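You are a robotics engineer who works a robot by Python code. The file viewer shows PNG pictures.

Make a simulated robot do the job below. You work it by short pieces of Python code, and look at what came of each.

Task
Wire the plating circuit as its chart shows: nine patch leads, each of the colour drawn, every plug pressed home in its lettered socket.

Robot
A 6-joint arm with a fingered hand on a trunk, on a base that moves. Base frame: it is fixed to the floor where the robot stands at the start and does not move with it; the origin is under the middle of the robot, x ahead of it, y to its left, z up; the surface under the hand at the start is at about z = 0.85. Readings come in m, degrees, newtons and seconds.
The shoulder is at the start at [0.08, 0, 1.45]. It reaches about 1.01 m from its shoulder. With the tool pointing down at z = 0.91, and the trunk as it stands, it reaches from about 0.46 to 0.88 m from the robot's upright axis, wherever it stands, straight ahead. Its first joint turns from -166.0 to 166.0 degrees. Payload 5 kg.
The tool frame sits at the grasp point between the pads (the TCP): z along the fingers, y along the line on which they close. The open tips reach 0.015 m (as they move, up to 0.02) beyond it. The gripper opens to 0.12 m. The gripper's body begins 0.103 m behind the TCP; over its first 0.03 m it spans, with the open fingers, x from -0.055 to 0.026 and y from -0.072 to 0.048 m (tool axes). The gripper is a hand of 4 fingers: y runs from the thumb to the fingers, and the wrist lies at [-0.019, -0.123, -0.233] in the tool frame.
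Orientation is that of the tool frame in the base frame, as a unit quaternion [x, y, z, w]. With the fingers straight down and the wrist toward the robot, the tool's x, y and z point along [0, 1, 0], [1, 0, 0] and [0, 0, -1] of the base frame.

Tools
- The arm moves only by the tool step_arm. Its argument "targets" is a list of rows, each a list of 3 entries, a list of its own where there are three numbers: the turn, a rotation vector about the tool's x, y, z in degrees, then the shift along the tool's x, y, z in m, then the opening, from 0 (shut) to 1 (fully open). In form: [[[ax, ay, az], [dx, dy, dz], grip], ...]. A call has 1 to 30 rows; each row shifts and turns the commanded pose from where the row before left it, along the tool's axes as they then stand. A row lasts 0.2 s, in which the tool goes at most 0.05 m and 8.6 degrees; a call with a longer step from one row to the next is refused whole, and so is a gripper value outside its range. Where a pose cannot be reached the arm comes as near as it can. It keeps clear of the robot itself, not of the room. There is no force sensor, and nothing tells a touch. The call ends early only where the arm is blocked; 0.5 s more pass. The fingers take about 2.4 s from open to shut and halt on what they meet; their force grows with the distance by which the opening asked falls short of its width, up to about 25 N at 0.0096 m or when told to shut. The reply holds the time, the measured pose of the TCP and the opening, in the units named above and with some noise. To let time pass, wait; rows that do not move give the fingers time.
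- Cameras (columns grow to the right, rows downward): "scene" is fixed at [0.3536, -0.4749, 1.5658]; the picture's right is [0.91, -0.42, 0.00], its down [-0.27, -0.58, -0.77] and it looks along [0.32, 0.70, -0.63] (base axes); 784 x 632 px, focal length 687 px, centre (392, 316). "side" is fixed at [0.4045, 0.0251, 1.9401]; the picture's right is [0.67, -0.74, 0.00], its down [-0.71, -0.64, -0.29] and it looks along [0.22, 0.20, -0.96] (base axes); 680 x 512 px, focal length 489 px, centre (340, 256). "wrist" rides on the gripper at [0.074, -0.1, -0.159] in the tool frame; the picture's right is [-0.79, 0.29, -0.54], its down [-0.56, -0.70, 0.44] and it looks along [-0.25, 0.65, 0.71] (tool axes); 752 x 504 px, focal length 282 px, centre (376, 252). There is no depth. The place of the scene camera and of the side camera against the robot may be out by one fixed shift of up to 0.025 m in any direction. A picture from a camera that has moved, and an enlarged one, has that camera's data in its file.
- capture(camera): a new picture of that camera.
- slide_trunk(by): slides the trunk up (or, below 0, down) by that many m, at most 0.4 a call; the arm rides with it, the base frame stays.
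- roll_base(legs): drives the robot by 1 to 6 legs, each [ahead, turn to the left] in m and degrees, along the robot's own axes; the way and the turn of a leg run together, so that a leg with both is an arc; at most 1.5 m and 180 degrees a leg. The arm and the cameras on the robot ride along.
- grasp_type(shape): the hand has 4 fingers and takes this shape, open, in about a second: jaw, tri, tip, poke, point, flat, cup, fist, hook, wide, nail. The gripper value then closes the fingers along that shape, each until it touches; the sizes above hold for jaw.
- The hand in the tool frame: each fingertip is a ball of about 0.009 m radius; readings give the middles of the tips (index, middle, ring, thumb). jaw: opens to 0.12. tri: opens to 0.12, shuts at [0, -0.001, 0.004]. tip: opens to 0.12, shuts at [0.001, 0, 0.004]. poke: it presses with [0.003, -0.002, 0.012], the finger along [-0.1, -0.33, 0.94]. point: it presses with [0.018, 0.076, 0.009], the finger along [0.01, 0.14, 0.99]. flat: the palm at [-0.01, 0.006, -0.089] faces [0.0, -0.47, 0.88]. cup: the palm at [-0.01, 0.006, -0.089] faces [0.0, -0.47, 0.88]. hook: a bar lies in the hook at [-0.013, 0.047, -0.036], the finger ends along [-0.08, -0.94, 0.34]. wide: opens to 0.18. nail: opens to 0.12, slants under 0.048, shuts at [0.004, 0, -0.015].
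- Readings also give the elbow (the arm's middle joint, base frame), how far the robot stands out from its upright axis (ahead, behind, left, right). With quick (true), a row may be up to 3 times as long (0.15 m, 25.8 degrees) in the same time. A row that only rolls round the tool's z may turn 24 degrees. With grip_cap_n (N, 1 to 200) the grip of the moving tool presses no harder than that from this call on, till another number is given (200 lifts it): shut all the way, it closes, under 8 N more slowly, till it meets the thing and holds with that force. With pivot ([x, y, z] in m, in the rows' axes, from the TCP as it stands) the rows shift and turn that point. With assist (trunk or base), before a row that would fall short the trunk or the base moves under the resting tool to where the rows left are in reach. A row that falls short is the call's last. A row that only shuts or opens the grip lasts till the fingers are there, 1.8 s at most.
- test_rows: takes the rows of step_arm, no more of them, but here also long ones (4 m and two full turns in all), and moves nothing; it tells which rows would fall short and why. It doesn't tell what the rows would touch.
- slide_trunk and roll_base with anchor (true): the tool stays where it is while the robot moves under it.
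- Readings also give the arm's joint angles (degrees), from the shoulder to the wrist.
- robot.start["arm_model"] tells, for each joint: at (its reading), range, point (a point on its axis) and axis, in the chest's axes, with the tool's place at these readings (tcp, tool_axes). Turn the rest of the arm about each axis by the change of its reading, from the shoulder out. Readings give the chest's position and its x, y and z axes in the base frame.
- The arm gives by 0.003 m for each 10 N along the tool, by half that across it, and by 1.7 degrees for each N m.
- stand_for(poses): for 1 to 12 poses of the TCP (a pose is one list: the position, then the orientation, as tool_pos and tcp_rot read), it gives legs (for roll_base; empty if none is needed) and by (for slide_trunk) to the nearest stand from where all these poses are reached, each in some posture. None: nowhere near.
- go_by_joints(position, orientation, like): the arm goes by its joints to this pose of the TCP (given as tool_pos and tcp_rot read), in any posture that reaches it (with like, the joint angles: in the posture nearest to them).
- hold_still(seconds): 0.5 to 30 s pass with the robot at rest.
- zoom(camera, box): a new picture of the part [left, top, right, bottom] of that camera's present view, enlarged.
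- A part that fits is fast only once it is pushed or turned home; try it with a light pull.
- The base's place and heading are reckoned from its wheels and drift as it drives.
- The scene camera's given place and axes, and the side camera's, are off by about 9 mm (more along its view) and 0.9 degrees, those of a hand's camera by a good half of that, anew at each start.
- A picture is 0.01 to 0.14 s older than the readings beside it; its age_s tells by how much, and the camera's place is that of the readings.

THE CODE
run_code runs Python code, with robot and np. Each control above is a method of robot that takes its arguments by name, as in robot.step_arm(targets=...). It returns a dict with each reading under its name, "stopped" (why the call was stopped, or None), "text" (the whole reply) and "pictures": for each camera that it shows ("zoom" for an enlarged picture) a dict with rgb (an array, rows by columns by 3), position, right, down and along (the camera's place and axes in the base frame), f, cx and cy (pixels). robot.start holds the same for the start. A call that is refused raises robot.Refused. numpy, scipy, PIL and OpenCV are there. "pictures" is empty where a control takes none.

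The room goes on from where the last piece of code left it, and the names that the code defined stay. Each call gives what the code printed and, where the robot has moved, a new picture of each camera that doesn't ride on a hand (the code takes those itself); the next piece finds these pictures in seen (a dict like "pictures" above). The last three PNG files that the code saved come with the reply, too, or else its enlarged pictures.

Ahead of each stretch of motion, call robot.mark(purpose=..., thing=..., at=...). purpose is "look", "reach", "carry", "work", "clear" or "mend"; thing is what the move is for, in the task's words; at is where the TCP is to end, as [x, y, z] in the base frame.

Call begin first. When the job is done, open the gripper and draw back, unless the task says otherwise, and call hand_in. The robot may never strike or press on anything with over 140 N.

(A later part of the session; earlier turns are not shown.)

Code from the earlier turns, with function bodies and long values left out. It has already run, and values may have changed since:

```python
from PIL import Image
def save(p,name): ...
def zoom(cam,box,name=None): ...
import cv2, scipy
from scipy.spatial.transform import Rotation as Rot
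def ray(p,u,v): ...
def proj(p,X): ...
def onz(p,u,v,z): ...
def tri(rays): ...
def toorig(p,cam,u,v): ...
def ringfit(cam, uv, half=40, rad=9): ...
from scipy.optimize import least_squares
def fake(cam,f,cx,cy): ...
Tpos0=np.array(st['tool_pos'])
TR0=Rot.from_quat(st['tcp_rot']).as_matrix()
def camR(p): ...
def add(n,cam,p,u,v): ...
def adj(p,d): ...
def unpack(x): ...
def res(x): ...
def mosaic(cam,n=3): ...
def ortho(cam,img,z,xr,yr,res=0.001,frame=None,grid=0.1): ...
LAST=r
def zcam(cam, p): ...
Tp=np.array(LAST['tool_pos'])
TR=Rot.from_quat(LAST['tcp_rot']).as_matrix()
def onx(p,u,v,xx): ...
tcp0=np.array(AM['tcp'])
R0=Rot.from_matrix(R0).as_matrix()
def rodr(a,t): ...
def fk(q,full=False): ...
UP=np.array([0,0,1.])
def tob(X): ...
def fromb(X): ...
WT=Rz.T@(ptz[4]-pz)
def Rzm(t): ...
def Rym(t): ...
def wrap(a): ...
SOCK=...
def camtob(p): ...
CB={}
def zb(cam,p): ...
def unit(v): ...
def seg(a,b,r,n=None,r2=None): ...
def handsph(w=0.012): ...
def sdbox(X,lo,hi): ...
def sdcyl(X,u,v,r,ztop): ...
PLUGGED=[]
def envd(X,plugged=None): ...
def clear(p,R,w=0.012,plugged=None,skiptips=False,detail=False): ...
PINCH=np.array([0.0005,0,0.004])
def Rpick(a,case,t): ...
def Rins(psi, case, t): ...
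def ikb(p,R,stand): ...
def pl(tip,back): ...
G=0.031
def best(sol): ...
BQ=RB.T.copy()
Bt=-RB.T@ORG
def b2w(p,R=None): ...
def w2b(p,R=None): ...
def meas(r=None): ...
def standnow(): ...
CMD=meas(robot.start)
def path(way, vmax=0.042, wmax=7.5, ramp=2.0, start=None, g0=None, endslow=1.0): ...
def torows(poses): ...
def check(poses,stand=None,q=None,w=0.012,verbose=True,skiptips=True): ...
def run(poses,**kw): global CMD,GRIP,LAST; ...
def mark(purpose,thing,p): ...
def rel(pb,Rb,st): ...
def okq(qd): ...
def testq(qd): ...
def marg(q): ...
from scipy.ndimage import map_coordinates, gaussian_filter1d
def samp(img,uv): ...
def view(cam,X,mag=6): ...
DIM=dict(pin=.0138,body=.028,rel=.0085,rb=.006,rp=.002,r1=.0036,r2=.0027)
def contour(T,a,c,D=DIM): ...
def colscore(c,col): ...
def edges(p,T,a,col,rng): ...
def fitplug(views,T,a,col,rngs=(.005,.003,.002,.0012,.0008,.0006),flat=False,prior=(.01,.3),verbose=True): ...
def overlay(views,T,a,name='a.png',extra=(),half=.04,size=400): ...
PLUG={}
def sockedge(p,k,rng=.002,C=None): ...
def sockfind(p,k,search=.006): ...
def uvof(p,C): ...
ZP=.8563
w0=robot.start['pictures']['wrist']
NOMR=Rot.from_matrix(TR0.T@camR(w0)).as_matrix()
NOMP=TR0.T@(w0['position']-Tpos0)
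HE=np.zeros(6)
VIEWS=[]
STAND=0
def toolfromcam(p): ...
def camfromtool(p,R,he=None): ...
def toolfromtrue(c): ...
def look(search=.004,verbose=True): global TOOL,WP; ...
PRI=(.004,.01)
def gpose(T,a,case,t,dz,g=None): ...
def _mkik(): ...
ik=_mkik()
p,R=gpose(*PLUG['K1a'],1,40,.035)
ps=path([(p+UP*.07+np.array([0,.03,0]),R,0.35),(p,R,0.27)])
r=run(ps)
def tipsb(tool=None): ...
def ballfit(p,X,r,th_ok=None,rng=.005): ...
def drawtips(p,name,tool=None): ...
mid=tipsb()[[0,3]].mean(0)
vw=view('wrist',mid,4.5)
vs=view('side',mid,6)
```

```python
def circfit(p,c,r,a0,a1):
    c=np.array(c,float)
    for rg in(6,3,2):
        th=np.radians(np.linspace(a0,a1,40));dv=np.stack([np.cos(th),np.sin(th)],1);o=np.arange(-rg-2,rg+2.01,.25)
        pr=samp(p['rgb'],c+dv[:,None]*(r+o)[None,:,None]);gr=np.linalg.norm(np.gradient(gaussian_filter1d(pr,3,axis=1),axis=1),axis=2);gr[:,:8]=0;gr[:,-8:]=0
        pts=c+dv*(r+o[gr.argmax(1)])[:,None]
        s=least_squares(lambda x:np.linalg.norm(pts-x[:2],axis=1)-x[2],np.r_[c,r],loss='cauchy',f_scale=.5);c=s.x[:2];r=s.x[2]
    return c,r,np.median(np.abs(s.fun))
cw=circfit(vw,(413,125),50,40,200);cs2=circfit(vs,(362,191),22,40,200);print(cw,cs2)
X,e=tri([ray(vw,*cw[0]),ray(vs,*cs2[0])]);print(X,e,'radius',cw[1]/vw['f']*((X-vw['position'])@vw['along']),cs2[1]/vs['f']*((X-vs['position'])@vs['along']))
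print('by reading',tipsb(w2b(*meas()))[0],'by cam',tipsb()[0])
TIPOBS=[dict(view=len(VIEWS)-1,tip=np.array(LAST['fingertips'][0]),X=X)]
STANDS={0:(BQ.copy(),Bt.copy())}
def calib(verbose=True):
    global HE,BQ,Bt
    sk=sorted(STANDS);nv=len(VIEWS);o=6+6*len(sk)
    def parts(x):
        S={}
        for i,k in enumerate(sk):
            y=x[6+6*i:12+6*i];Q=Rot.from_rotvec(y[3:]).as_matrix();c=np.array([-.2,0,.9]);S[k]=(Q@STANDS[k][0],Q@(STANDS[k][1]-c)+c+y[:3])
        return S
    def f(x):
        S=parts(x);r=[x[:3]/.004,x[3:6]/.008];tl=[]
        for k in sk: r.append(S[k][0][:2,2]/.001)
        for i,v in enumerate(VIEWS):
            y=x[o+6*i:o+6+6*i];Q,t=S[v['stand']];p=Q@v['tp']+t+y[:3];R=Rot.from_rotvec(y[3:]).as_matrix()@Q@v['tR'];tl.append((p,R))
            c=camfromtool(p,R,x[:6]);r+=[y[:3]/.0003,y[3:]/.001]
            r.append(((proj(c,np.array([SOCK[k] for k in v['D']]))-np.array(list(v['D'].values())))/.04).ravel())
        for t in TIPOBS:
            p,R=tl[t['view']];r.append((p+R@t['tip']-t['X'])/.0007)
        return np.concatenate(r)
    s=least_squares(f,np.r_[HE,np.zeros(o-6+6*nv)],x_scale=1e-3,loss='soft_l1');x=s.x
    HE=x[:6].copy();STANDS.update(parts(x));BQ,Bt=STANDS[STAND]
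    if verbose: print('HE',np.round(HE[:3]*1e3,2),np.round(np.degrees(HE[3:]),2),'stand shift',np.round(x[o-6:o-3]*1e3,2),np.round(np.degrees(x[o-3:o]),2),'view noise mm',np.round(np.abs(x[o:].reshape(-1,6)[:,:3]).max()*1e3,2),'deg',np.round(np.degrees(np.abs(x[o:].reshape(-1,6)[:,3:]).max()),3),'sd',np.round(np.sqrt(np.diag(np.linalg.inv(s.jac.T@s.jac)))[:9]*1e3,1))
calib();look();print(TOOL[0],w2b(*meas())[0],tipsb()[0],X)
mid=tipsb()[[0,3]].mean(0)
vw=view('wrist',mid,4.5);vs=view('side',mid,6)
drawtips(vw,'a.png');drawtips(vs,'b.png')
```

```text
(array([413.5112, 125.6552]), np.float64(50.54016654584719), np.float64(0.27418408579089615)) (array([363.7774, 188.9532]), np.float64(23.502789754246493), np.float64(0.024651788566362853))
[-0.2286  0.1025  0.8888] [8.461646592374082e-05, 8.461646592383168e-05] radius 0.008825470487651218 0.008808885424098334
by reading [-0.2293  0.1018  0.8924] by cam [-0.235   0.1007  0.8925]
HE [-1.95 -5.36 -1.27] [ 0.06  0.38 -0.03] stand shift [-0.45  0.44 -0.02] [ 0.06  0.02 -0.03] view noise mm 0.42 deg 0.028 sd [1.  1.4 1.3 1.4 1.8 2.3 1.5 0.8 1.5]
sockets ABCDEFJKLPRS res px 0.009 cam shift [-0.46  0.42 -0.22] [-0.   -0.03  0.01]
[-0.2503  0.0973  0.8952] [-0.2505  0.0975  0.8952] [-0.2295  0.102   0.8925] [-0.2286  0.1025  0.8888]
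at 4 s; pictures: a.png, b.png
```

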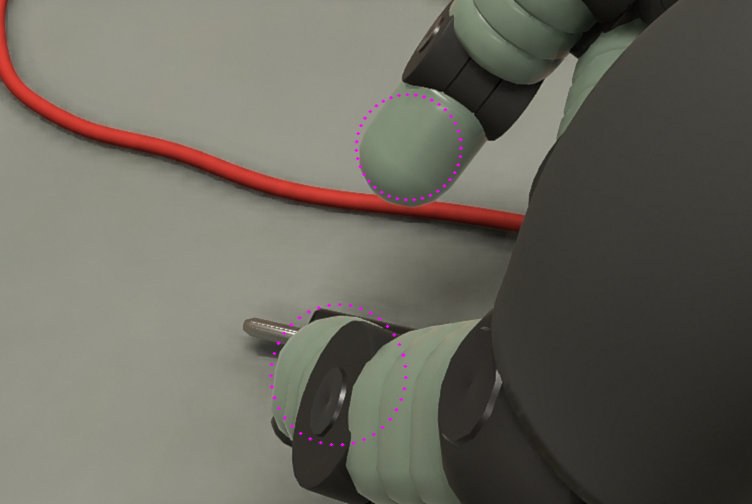

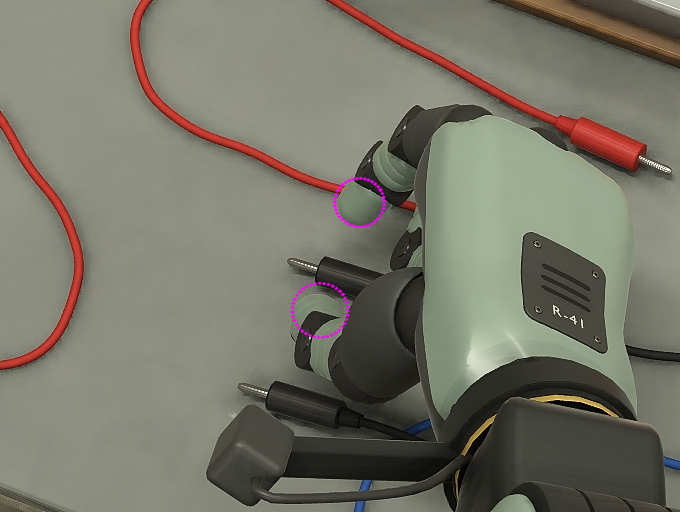

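```python
PINCH=np.array([0.0005,-0.0005,0.004])
p,R=gpose(*PLUG['K1a'],1,40,.0062)
ps=path([(p,R,0.27)],vmax=.012);check(ps)
mark('reach','first plug of a black lead',p)
r=run(ps);print(r['fingertips'])
look();print(TOOL[0],tipsb())
mid=tipsb()[[0,3]].mean(0)
vw=view('wrist',mid,4.5);vs=view('side',mid,6)
drawtips(vw,'a.png');drawtips(vs,'b.png');save(view('scene',mid,6),'c.png')
def tipobs(views,a0=40,a1=200):
    X0=tipsb()[0];rs=[]
    for p in views:
        c=circfit(p,proj(p,X0),.0088*p['f']/((X0-p['position'])@p['along']),a0,a1);rs.append(ray(p,*c[0]));print(c)
    X,e=tri(rs);print('tip',X,e,'minus predicted',(X-X0)*1e3,'in tool',TOOL[1].T@(X-X0)*1e3);return X
X=tipobs([vw,vs])
```

```text
rows 5 margin 45 maxdq 2 elbow z 1.05 clear (0.0141, 'table', 'ring', 4) q_end [-33.   7.   0.  86.  32. -50.  12.]
t 5.2 at [-0.2501  0.0974  0.8663] err mm [-0.5  0.9  1.1] deg [0.02 0.16 0.35] grip 0.0326 chest z 1.4497
[[0.0002, 0.0252, 0.0047], [-0.0118, -0.0036, -0.0565], [-0.0323, -0.0077, -0.0649], [-0.0002, -0.0253, 0.0027]]
sockets ABCDEJKLMNPR res px 0.006 cam shift [ 1.61 -0.69  0.43] [-0.02  0.09 -0.02]
[-0.2502  0.0965  0.8667] [[-0.2252  0.1012  0.8631]
 [-0.2509  0.051   0.9023]
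 [-0.2537  0.0297  0.8955]
 [-0.2755  0.0966  0.8646]]
(array([414.3726, 141.5994]), np.float64(50.72637669047424), np.float64(0.4279165771639164))
(array([361.6934, 199.851 ]), np.float64(23.895932371899097), np.float64(0.29258517260929295))
tip [-0.2265  0.1009  0.8626] [0.00014034075668826042, 0.00014034075668827305] minus predicted [-1.2754 -0.3395 -0.472 ] in tool [-0.508  -1.2916  0.1961]
at 5 s; pictures: scene, side, a.png, b.png, c.png
```

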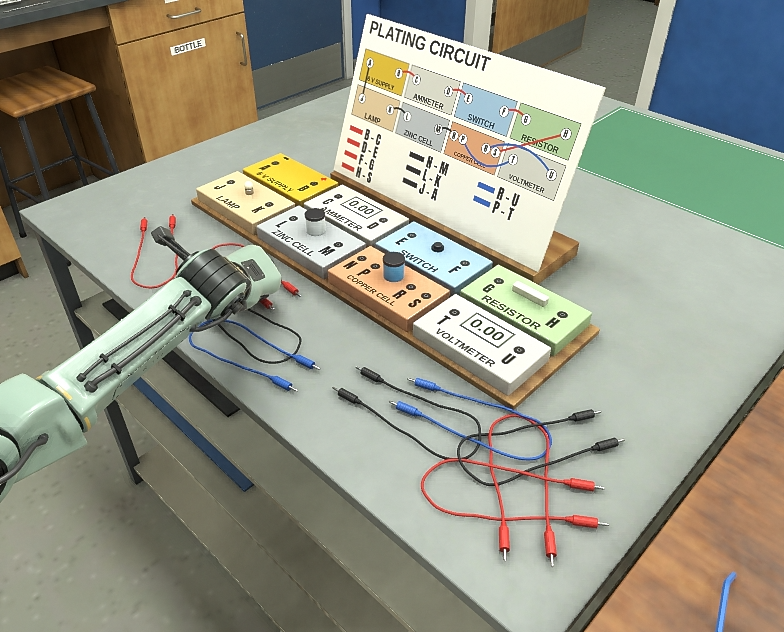

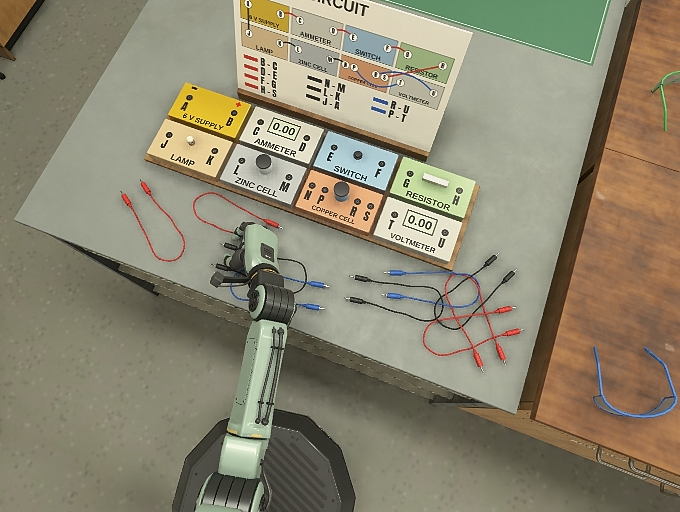

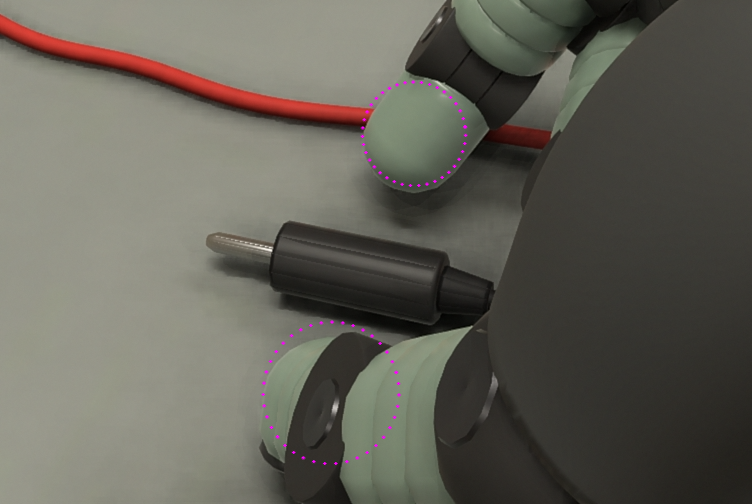

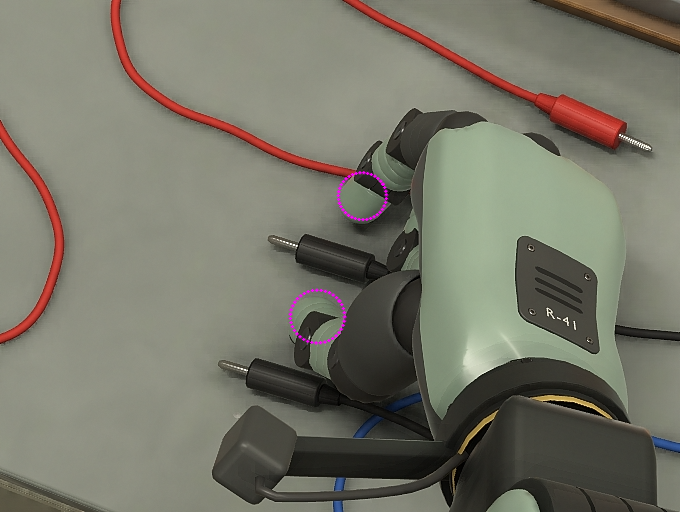

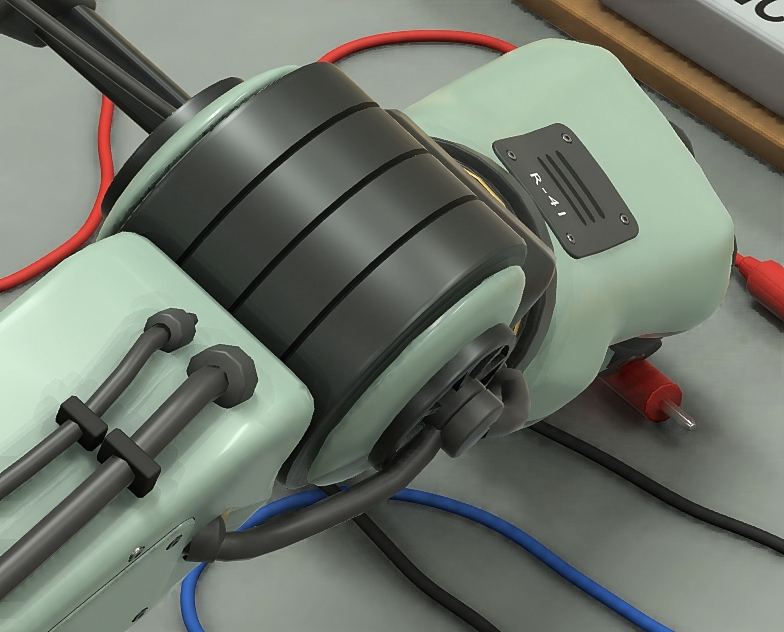

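```python
TIPOBS=[dict(view=len(VIEWS)-1,tip=np.array(LAST['fingertips'][0]),X=X)]
import inspect
def calib(verbose=True):
    global HE,BQ,Bt
    sk=sorted(STANDS);nv=len(VIEWS);o=6+6*len(sk)
    def parts(x):
        S={}
        for i,k in enumerate(sk):
            y=x[6+6*i:12+6*i];Q=Rot.from_rotvec(y[3:]).as_matrix();c=np.array([-.2,0,.9]);S[k]=(Q@STANDS[k][0],Q@(STANDS[k][1]-c)+c+y[:3])
        return S
    # each view's camera pose from its sockets, with its information matrix
    for v in VIEWS:
        if 'c' in v: continue
        Q,t=STANDS[v['stand']];c=camfromtool(Q@v['tp']+t,Q@v['tR']);Xs=np.array([SOCK[k] for k in v['D']]);U=np.array(list(v['D'].values()))
        s=least_squares(lambda y:np.r_[((proj(adj(c,y),Xs)-U)/.04).ravel(),y[:3]/.02,y[3:]/.05],np.zeros(6),x_scale=1e-3)
        v['c']=adj(c,s.x);v['cov']=np.linalg.inv(s.jac.T@s.jac)
    for v in VIEWS:
        if 'W' not in v:
            lever=v['c']['position']-toolfromtrue(v['c'])[0];J=np.eye(6);J[:3,3:]=-np.array([[0,-lever[2],lever[1]],[lever[2],0,-lever[0]],[-lever[1],lever[0],0]])
            v['W']=np.linalg.inv(np.linalg.cholesky(v['cov']+J@np.diag([.0004**2]*3+[.0012**2]*3)@J.T))
    def f(x):
        S=parts(x);r=[x[:3]/.004,x[3:6]/.008]
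        for k in sk: r.append(S[k][0][:2,2]/.001)
        for v in VIEWS:
            Q,t=S[v['stand']];c=camfromtool(Q@v['tp']+t,Q@v['tR'],x[:6])
            r.append(v['W']@np.r_[c['position']-v['c']['position'],Rot.from_matrix(camR(c)@camR(v['c']).T).as_rotvec()])
        for t in TIPOBS:
            c=VIEWS[t['view']]['c'];R=camR(c)@NOMR.T@Rot.from_rotvec(x[3:6]).as_matrix().T;p=c['position']-R@(NOMP+x[:3]);r.append((p+R@t['tip']-t['X'])/.0006)
        return np.concatenate(r)
    s=least_squares(f,np.r_[HE,np.zeros(o-6)],x_scale=1e-3);x=s.x
    HE=x[:6].copy();STANDS.update(parts(x));BQ,Bt=STANDS[STAND]
    if verbose: print('HE',np.round(HE[:3]*1e3,2),np.round(np.degrees(HE[3:]),2),'stand shift',np.round(x[o-6:o-3]*1e3,2),np.round(np.degrees(x[o-3:o]),2),'rms %.2f'%np.std(s.fun))
VIEWS.pop(2);TIPOBS[0]['view']=len(VIEWS)-1
calib();TOOL=toolfromtrue(CB['wrist']);print(TOOL[0],w2b(*CMD)[0],tipsb()[[0,3]])
def corr(p,R):
    # command that brings the seen tool pose to (p,R)
    cp,cR=w2b(*CMD);return cp+(p-TOOL[0]),R@TOOL[1].T@cR
p,R=gpose(*PLUG['K1a'],1,40,.0035)
pc,Rc=corr(p,R);print(p-TOOL[0])
mark('reach','first plug of a black lead',p)
ps=path([(pc,Rc,0.24)],vmax=.006)+[(pc,Rc,0.0)]
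r=run(ps,grip_cap_n=15);print(r['fingertips'])
look();print(TOOL[0],tipsb()[[0,3]])
mid=tipsb()[[0,3]].mean(0)
vw=view('wrist',mid,4.5);vs=view('side',mid,6)
T,a=fitplug([vw,vs],*PLUG['K1a'],'K',rngs=(.003,.002,.001,.0006))
overlay([vw,vs],T,a,'a.png',half=.035,size=500)
```

```text
HE [-1.78 -3.75 -1.63] [ 0.12  0.43 -0.02] stand shift [-0.97 -0.37 -0.07] [-0.06 -0.02 -0.02] rms 0.80
[-0.2516  0.0964  0.8664] [-0.2506  0.0961  0.8651] [[-0.2267  0.1011  0.8628]
 [-0.277   0.0965  0.8643]]
[ 0.002   0.0001 -0.0038]
t 6.7 at [-0.2483  0.0956  0.8644] err mm [ 0.3 -0.7  3.2] deg [-0.25  0.02 -0.01] grip 0.0115 chest z 1.4489
[[0.0019, 0.015, 0.0054], [-0.0116, -0.0051, -0.057], [-0.0323, -0.0077, -0.0649], [0.0021, -0.0165, 0.0036]]
sockets BCDJR res px 0.076 cam shift [ 2.93  3.48 11.25] [-0.06  1.42 -0.43]
[-0.249   0.0983  0.8732] [[-0.2342  0.1039  0.87  ]
 [-0.2656  0.1015  0.8722]]
plug tip [-0.2533  0.1317  0.8566] axis [-0.1856  0.9303  0.3165] inl [9, 16] sd mm [0.12 0.13 0.38]
at 8 s; pictures: scene, side, a.png
```

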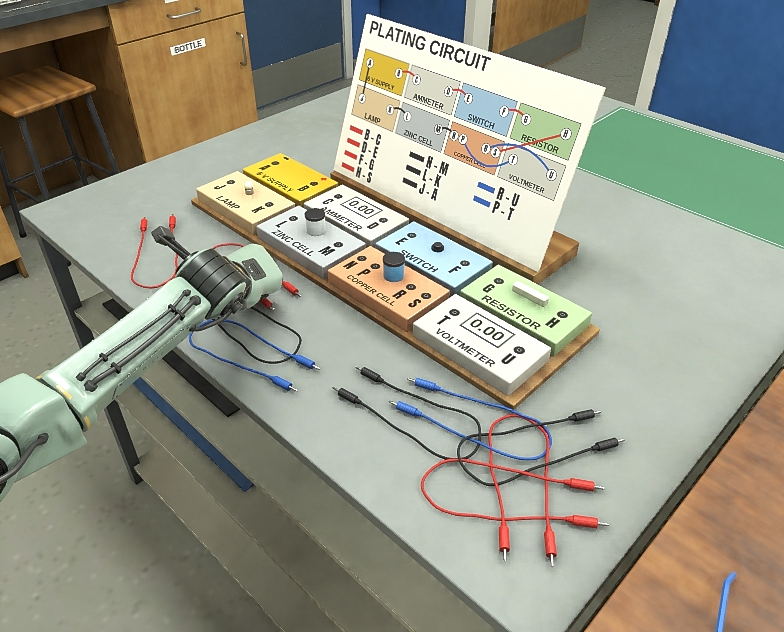

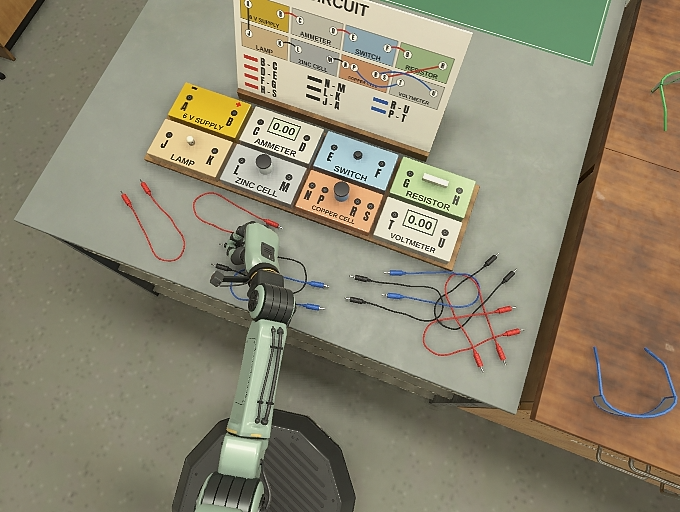

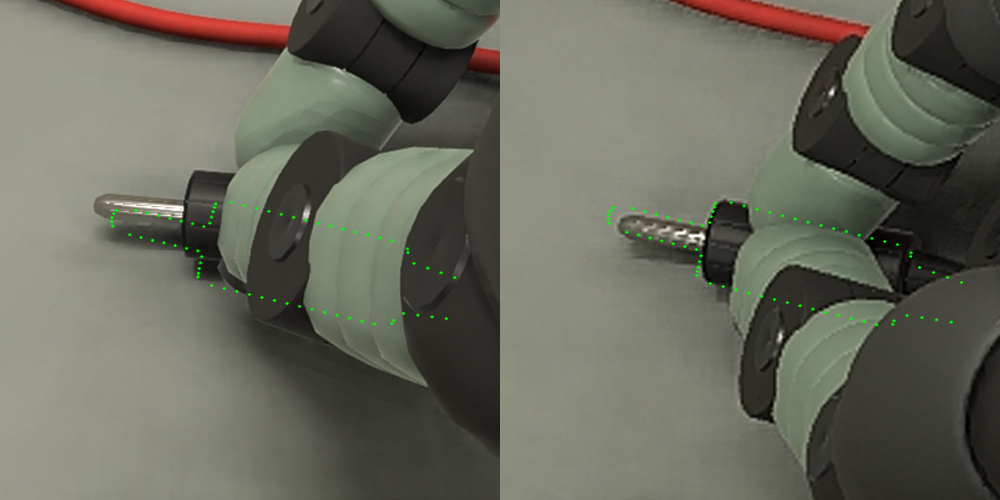

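```python
VIEWS.pop()
r=robot.hold_still(seconds=0.5);LAST=r;print(r['text'])
print(w2b(*meas())[0],w2b(*CMD)[0],tipsb(w2b(*meas()))[[0,3]])
look(.008);print(TOOL[0],tipsb()[[0,3]])
mid=tipsb()[[0,3]].mean(0)
vw=view('wrist',mid,4.5);vs=view('side',mid,6)
drawtips(vw,'a.png');drawtips(vs,'b.png')
```

```text
time: 8.2
tool_pos: [0.4887, 0.4345, 0.8692]
tcp_rot: [0.512, 0.788, 0.191, -0.284]
grip_width: 0.0017
shape: tip
fingertips: [[0.0039, 0.004, 0.0042], [-0.0125, -0.0039, -0.065], [-0.0333, -0.0068, -0.0739], [0.0018, -0.0076, 0.0022]]
joint angles: [-33.2, 7.3, 0.0, 86.2, 32.1, -49.8, 11.9]
elbow: [0.1539, 0.0483, 1.0491]
trunk travel left (down, up): [-0.729, 0.111]
robot x, y, heading: [-0.0022, -0.0003, 0.1]
stands out: [0.571, 0.296, 0.457, 0.338]
chest position: [-0.0009, -0.0006, 1.4498]
chest axes: [[1.0, 0.0, 0.0008], [0.0, 1.0, 0.0008], [-0.0008, -0.0008, 1.0]]
[-0.2475  0.0944  0.8691] [-0.2486  0.0962  0.8612] [[-0.2437  0.1003  0.8684]
 [-0.2552  0.0968  0.8685]]
sockets ABCDEJKLMNPR res px 0.007 cam shift [-1.75  0.89  0.95] [-0.02 -0.05 -0.  ]
[-0.2479  0.0959  0.8682] [[-0.2441  0.1018  0.8675]
 [-0.2556  0.0983  0.8676]]
at 8 s; pictures: scene, side, a.png, b.png
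```

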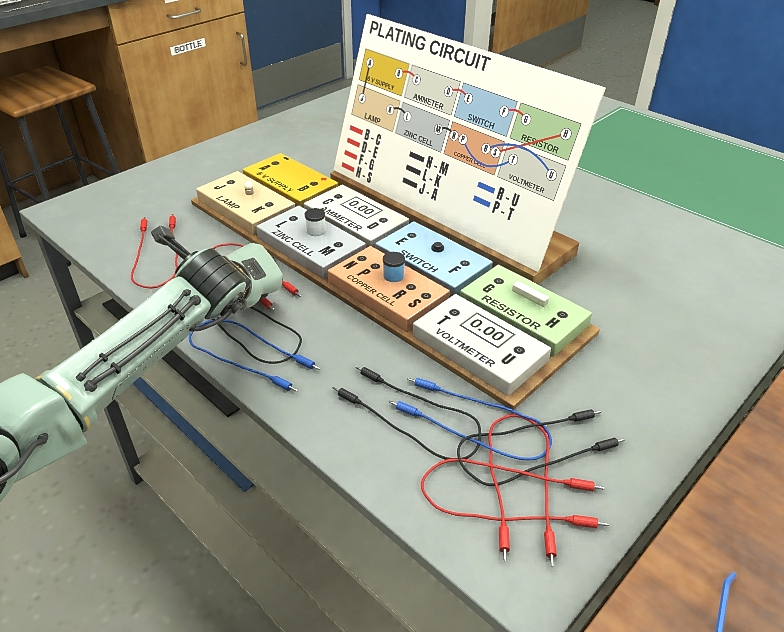

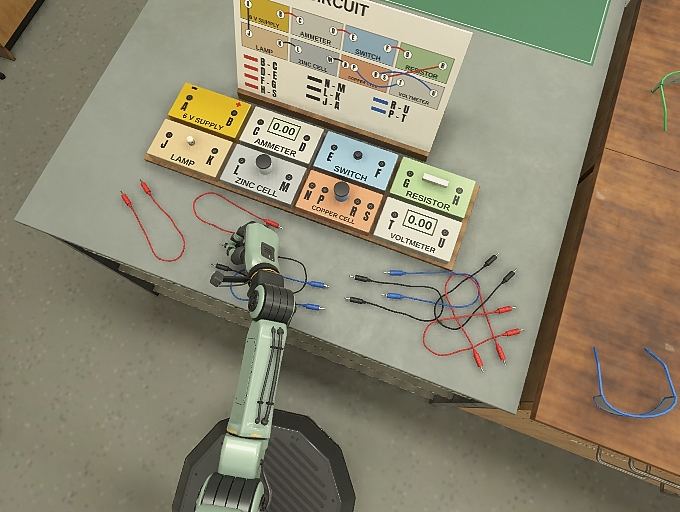

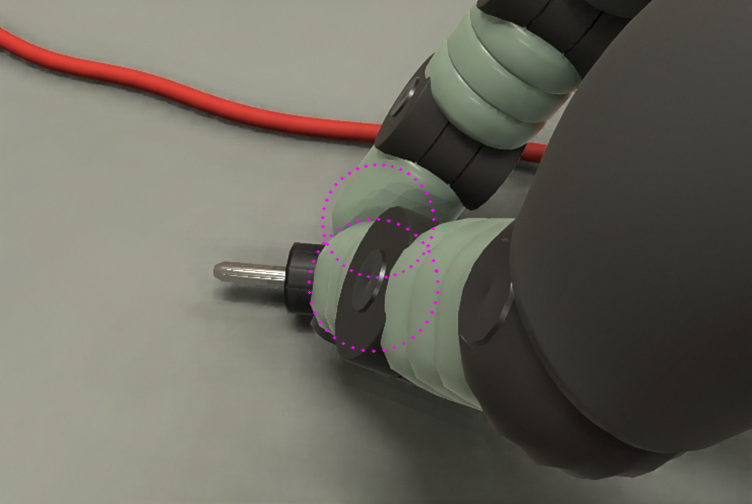

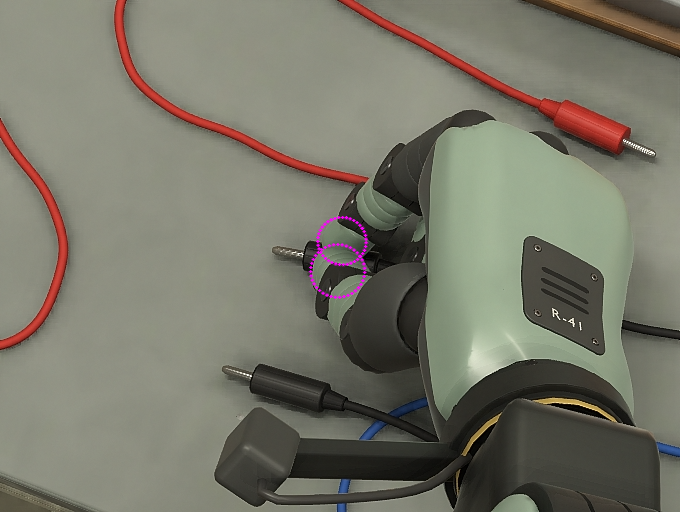

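```python
T,a=PLUG['K1a']
vw=view('wrist',T,6);vs=view('side',T,6)
T2,a2_=fitplug([vw,vs],T,a,'K',rngs=(.002,.001,.0006),prior=(.003,.05))
overlay([vw,vs],T,a,'a.png',half=.03,size=600)
print(T,a)
```

```text
plug tip [-0.2525  0.1288  0.8548] axis [-0.0755  0.9925 -0.0962] inl [16, 15] sd mm [0.09 0.1  0.24]
[-0.252   0.1304  0.8564] [-0.0559  0.9984 -0.0075]
at 8 s; pictures: a.png
```

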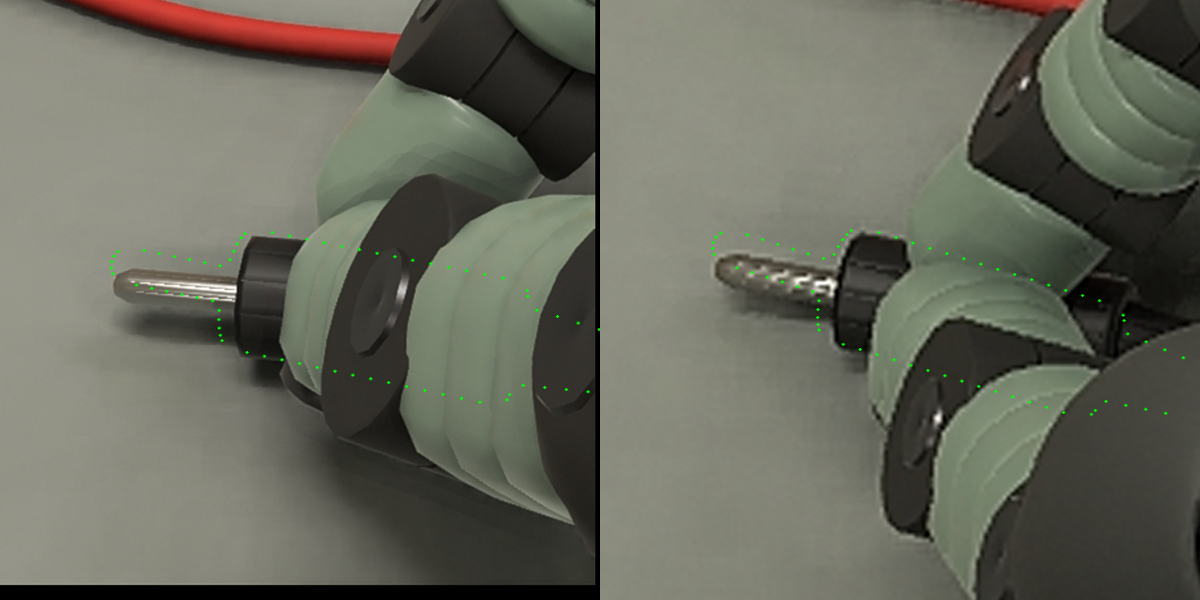

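```python
T,a=np.array([-.2522,.129,ZP]),unit([-.07,1,0])
p,R=gpose(T,a,1,40,.0035)
mark('mend','first plug of a black lead',p)
pc,Rc=w2b(*CMD)
r=run([(pc,Rc,0.22),(pc,Rc,0.22)]);print(r['fingertips'])
look();print(TOOL[0],tipsb()[[0,3]])
mid=tipsb()[[0,3]].mean(0)
vw=view('wrist',mid,6);vs=view('side',mid,6)
X=tipobs([vw,vs])
T,a=fitplug([vw,vs],T,a,'K',rngs=(.002,.001,.0006),prior=(.003,.05))
drawtips(vw,'a.png');drawtips(vs,'b.png')
```

```text
t 9.7 at [-0.2492  0.0961  0.8647] err mm [-0.6 -0.1  3.5] deg [-0.09  0.05 -0.17] grip 0.0278 chest z 1.4498
[[0.0019, 0.0181, 0.0049], [-0.0111, -0.0043, -0.0567], [-0.0328, -0.008, -0.0669], [0.0021, -0.0234, 0.0031]]
sockets BCDEJKLMNPR res px 0.009 cam shift [1.06 0.33 1.18] [-0.05 -0.15  0.01]
[-0.2477  0.0959  0.865 ] [[-0.2299  0.1013  0.8625]
 [-0.2713  0.0983  0.8639]]
(array([426.3055, 117.1962]), np.float64(67.62736610301786), np.float64(0.3207528043032468))
(array([362.0448, 210.7489]), np.float64(18.048618652483672), np.float64(0.7380345264837622))
tip [-0.2312  0.0996  0.8648] [0.0005069659703733735, 0.0005069659703733049] minus predicted [-1.31   -1.7948  2.2771] in tool [ 0.135  -1.3869 -2.8602]
plug tip [-0.2554  0.1287  0.8567] axis [-0.1705  0.9853 -0.0097] inl [41, 41] sd mm [0.05 0.05 0.11]
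at 10 s; pictures: scene, side, a.png, b.png
```

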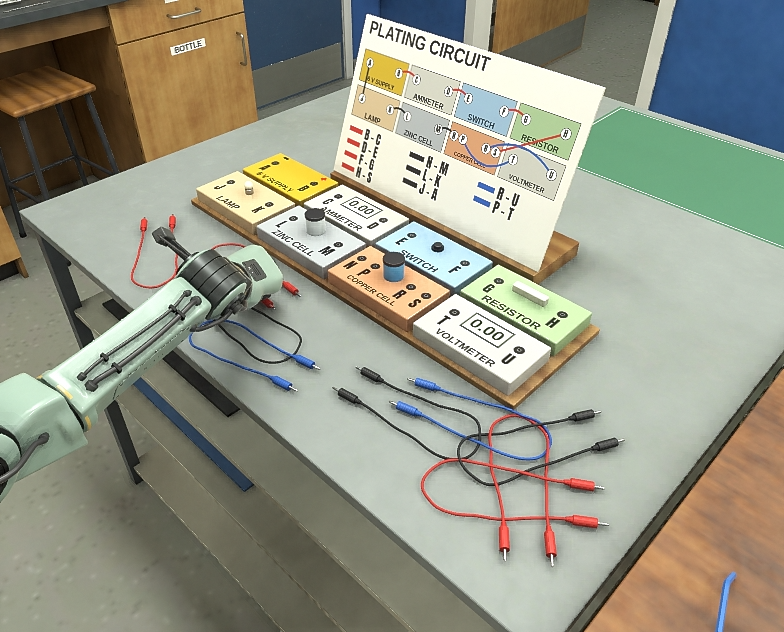

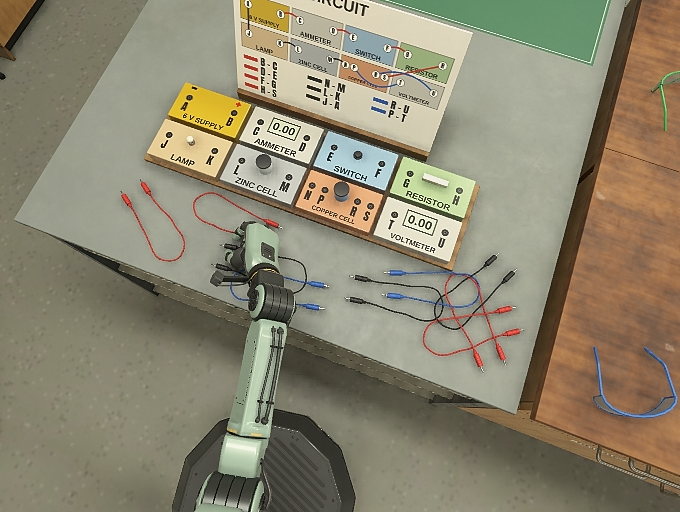

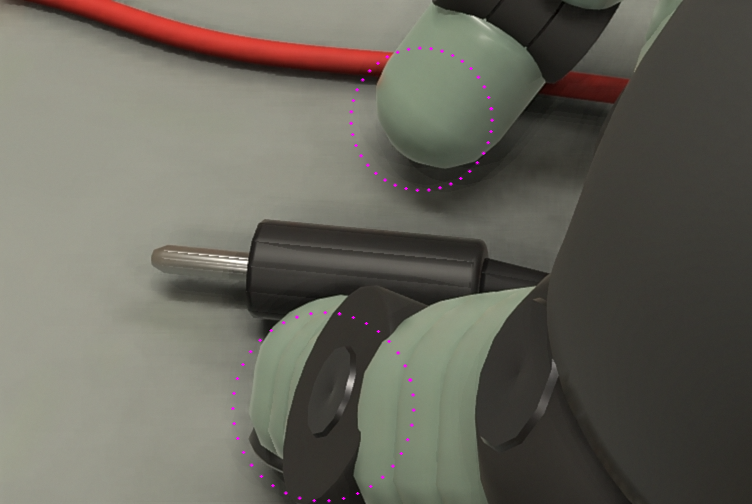

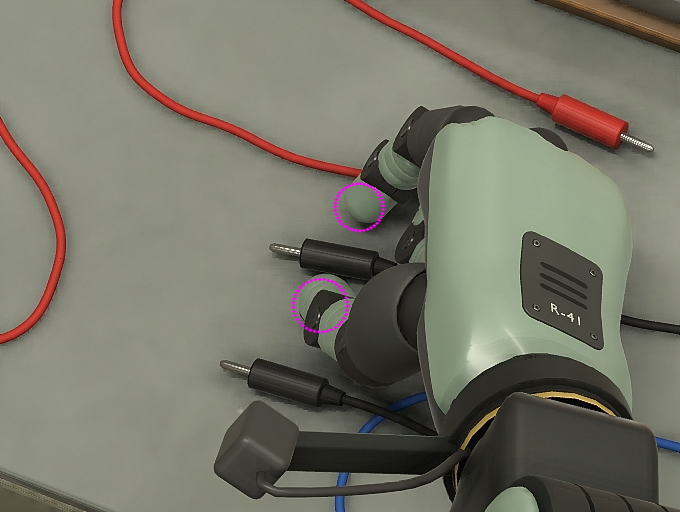

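```python
T2,a2_=PLUG['R2b']
v1=view('scene',T2-a2_*.02,6)
im=v1['rgb'].copy()
S_,nm=handsph(.024)
for s_,n_ in zip(S_,nm):
    if n_=='ring':
        X=TOOL[0]+TOOL[1]@s_[:3];uv=proj(v1,X);cv2.circle(im,tuple(uv.astype(int)),int(s_[3]*v1['f']/((X-v1['position'])@v1['along'])),(255,0,255),1)
for X in contour(T2,a2_,v1['position'])[0]: cv2.circle(im,tuple(proj(v1,X).astype(int)),1,(0,255,0),-1)
Image.fromarray(np.hstack([v1['rgb'][100:500,150:600],im[100:500,150:600]])).resize((1350,600)).save('a.png')
print(TOOL[0]+TOOL[1]@np.array([-.033,.034,-.041]))
```

```text
[-0.2113  0.046   0.8755]
at 10 s; pictures: a.png
```

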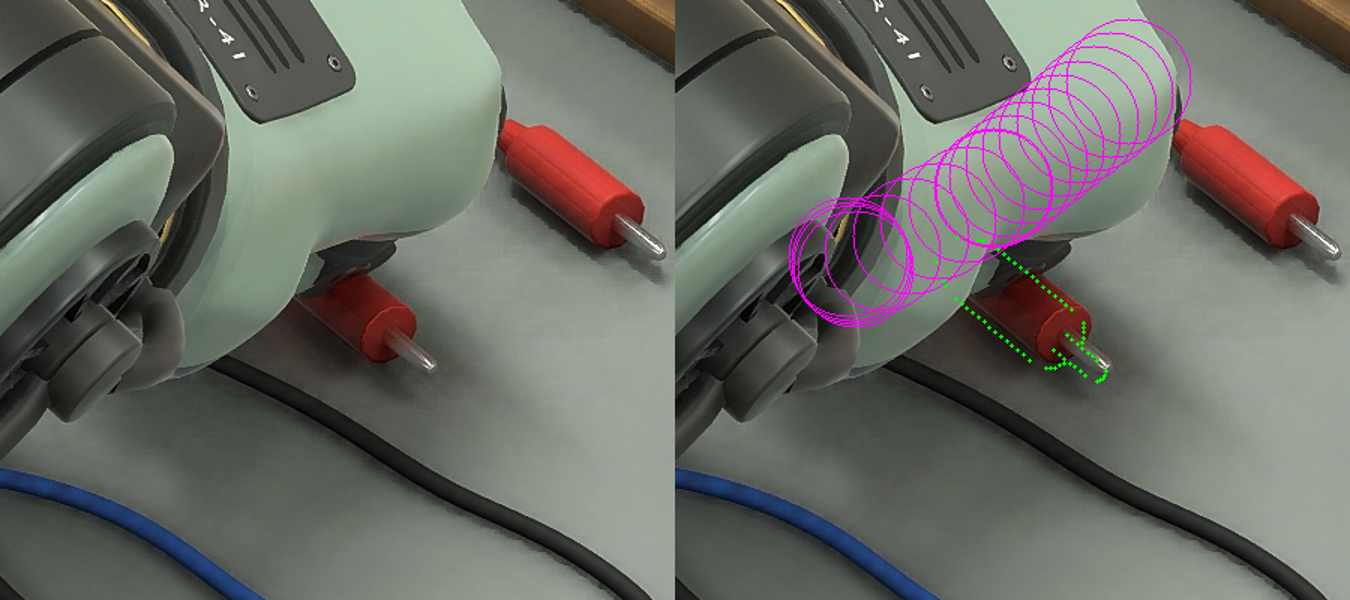

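```python
def tray(p,uv,tool):
    o,d=ray(p,*uv);return tool[1].T@(o-tool[0]),tool[1].T@d
tool0=w2b(Tp,TR);pa=dict(CB['scene'],f=2238.0,cx=1180.4,cy=964.3)
print(tri([tray(pa,(558,445),tool0),tray(v1,(378.7,270),TOOL)]))
for n,uv in [('PIP',(558,445)),('DIP',(467,455)),('MCP',(545,300)),('tip',(435,405))]:
    o,d=tray(pa,uv,tool0);print(n,[o+d*(xx-o[0])/d[0] for xx in(-.036,-.046)])
Image.fromarray(v1['rgb'][220:360,300:480]).resize((900,700),Image.LANCZOS).save('a.png')
```

```text
(array([-0.0452,  0.0314, -0.0413]), [0.0012150734566150749, 0.0012150734566149994])
PIP [array([-0.036 ,  0.0338, -0.0373]), array([-0.046 ,  0.0324, -0.0423])]
DIP [array([-0.036 , -0.0012, -0.0405]), array([-0.046 , -0.0022, -0.0454])]
MCP [array([-0.036 ,  0.0393, -0.0963]), array([-0.046 ,  0.0378, -0.1005])]
tip [array([-0.036 , -0.0087, -0.0631]), array([-0.046 , -0.0096, -0.0677])]
at 10 s; pictures: a.png
```

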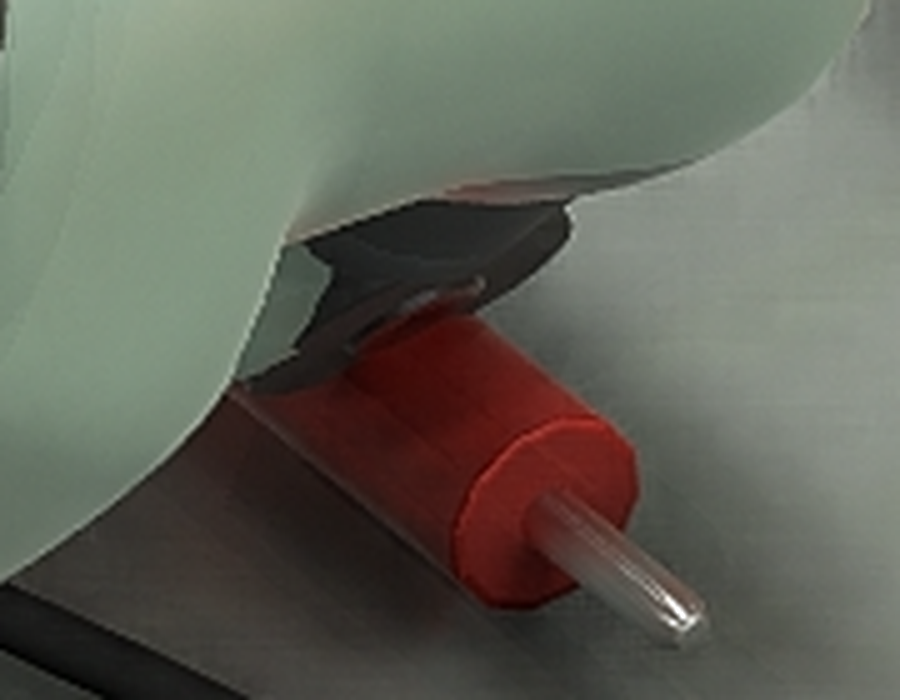

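```python
def handsph(w=0.012):
    o=(w-0.012)/2
    S={}
    S['index']=seg([.008,.039,-.095],[.004,.040+.3*o,-.042],.0115)+seg([.004,.040+.3*o,-.042],[.002,.028+.65*o,-.013],.0115)+seg([.002,.028+.65*o,-.013],[0,.015+o,.005],.011,r2=.009)
    S['thumb']=seg([0,-.038,-.095],[0,-.030-.4*o,-.060],.017,r2=.015)+seg([0,-.030-.4*o,-.060],[0,-.022-.75*o,-.022],.013)+seg([0,-.022-.75*o,-.022],[0,-.016-o,.0035],.013,r2=.0098)
    S['middle']=seg([-.014,.041,-.092],[-.0135,.034,-.037],.012)+seg([-.0135,.034,-.037],[-.0125,.0,-.038],.012)+seg([-.0125,.0,-.038],[-.0118,-.004,-.056],.0105)
    S['ring']=seg([-.036,.039,-.095],[-.0355,.033,-.042],.0125)+seg([-.0355,.033,-.042],[-.0345,-.002,-.045],.0125)+seg([-.0345,-.002,-.045],[-.033,-.008,-.065],.0105)
    S['palm']=sum([seg([xx,.03,-.103],[xx,-.055,-.14],.019) for xx in(-.041,-.016,.01)],[])+seg([-.0195,-.062,-.152],[-.0195,-.1,-.2],.042)
    S['cam']=seg([.078,-.11,-.168],[.078,-.11,-.169],.026,2)+seg([.078,-.12,-.18],[0,-.1,-.2],.015)
    S['wrist']=[np.r_[WT,.085]]
    return np.array(sum(S.values(),[])),sum([[k]*len(v) for k,v in S.items()],[])
HS={}
PINCH=np.array([0.0,-0.0005,0.0045])
p,R=gpose(T,a,1,32,.0018)
print(p,w2b(*CMD)[0])
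pc=p-UP*.001
mark('mend','first plug of a black lead',p)
ps=path([(pc,R,0.22)],vmax=.006,wmax=4)
r=run(ps);print(r['fingertips'])
look();print(TOOL[0],tipsb()[[0,3]])
mid=tipsb()[[0,3]].mean(0)
vw=view('wrist',mid,6);vs=view('side',mid,6)
X=tipobs([vw,vs])
T,a=fitplug([vw,vs],T,a,'K',rngs=(.002,.001,.0006),prior=(.003,.05))
drawtips(vw,'a.png');drawtips(vs,'b.png')
```

```text
[-0.2493  0.0959  0.8619] [-0.2486  0.0962  0.8612]
t 11.7 at [-0.2501  0.0976  0.8659] err mm [-0.8  1.8  5. ] deg [ 0.07  0.06 -0.37] grip 0.0278 chest z 1.4498
[[0.0007, 0.0225, 0.0052], [-0.0104, -0.0038, -0.0543], [-0.0326, -0.0081, -0.0651], [0.0004, -0.024, 0.0051]]
sockets ABCDEJKLN res px 0.009 cam shift [-0.82  0.68  0.98] [-0.09 -0.03  0.02]
[-0.249   0.0964  0.8657] [[-0.2273  0.1035  0.8616]
 [-0.2732  0.0955  0.8617]]
(array([434.7749, 104.5342]), np.float64(67.14300649524309), np.float64(0.45679262964960543))
(array([357.0025, 199.4932]), np.float64(23.6703680847072), np.float64(0.2706820984388276))
tip [-0.2271  0.1027  0.8615] [0.00018517494871907395, 0.00018517494871908287] minus predicted [ 0.2633 -0.7327 -0.1508] in tool [-0.7281  0.1398 -0.2815]
plug tip [-0.2556  0.1286  0.8569] axis [-0.1737  0.9848 -0.005 ] inl [49, 31] sd mm [0.06 0.05 0.14]
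at 12 s; pictures: scene, side, a.png, b.png
```

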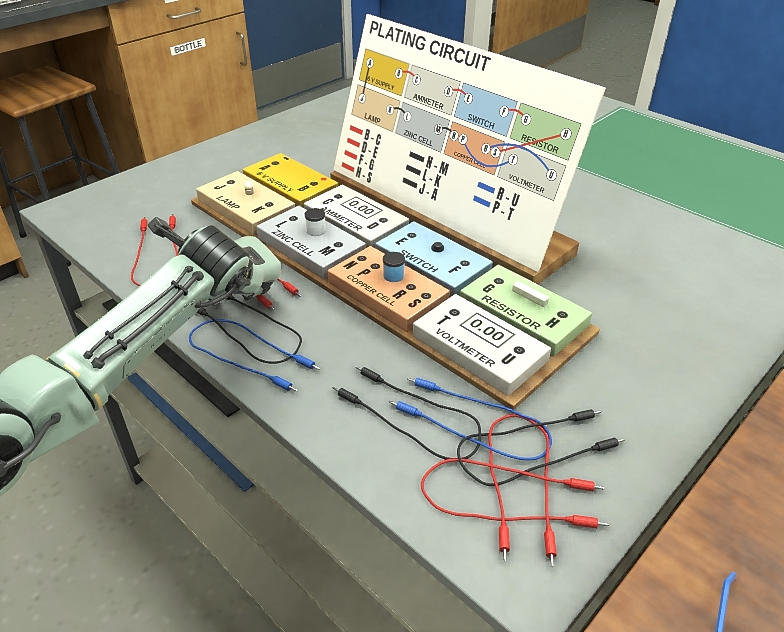

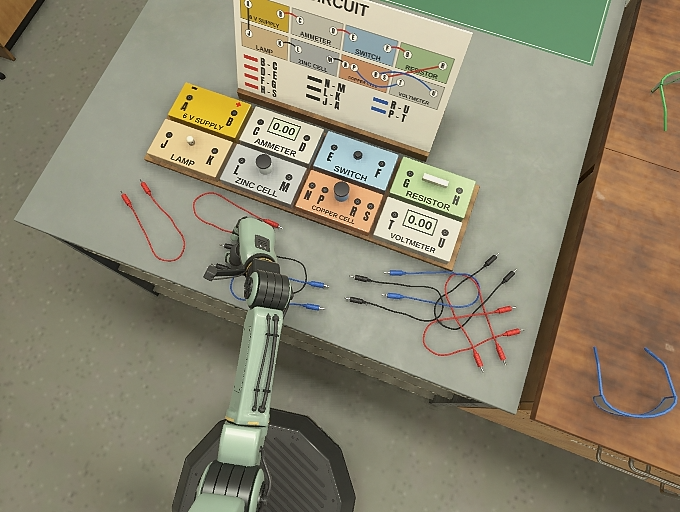

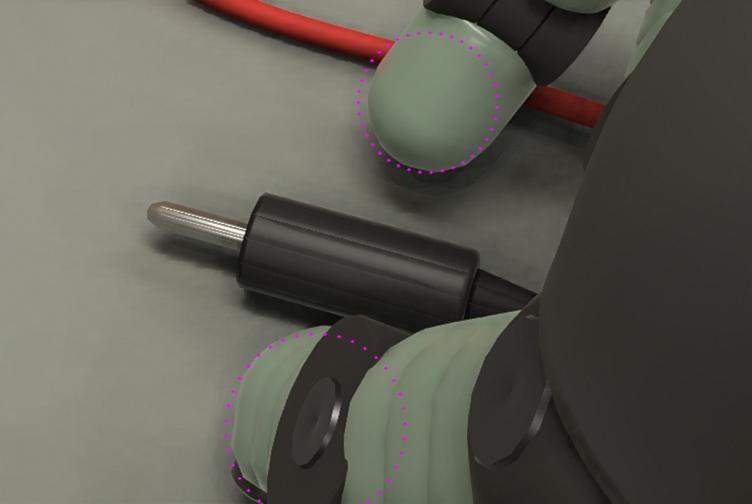

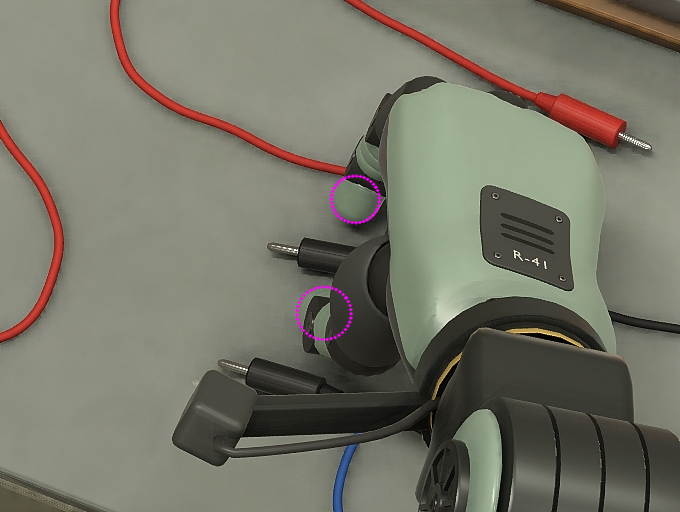

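```python
p,R=gpose(T,a,1,32,.0018);pc=p+UP*.0022
print(pc,w2b(*CMD)[0])
mark('mend','first plug of a black lead',pc)
r=run([(pc,R,0.22),(pc,R,0.0)],grip_cap_n=4);print(r['fingertips'])
r=robot.hold_still(seconds=0.5);LAST=r;print(r['grip_width'],r['fingertips'],w2b(*meas())[0])
look();print(TOOL[0],tipsb()[[0,3]])
mid=tipsb()[[0,3]].mean(0)
vw=view('wrist',mid,6);vs=view('side',mid,6)
T2,a2_=fitplug([vw,vs],T,a,'K',rngs=(.002,.001,.0006),prior=(.003,.05))
drawtips(vw,'a.png');drawtips(vs,'b.png')
```

```text
[-0.2493  0.0958  0.8641] [-0.2493  0.0959  0.8609]
t 13.5 at [-0.2498  0.095   0.864 ] err mm [-0.5 -0.8 -0.1] deg [ 0.13  0.13 -0.17] grip 0.003 chest z 1.4498
[[0.0017, 0.0096, 0.0052], [-0.0115, -0.004, -0.0623], [-0.0328, -0.0079, -0.0715], [0.0005, -0.0133, 0.0039]]
0.0028 [[0.0017, 0.0096, 0.0052], [-0.0105, -0.0042, -0.0651], [-0.034, -0.0073, -0.0728], [0.0005, -0.0133, 0.0039]] [-0.2498  0.095   0.864 ]
sockets ABCDEJKLN res px 0.008 cam shift [-0.68 -0.46  0.33] [-0.01 -0.07  0.01]
[-0.2501  0.0952  0.8658] [[-0.2413  0.101   0.8623]
 [-0.2636  0.0954  0.8628]]
plug tip [-0.2572  0.1287  0.8562] axis [-0.1747  0.9846 -0.0114] inl [33, 34] sd mm [0.07 0.07 0.19]
at 14 s; pictures: scene, side, a.png, b.png
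```

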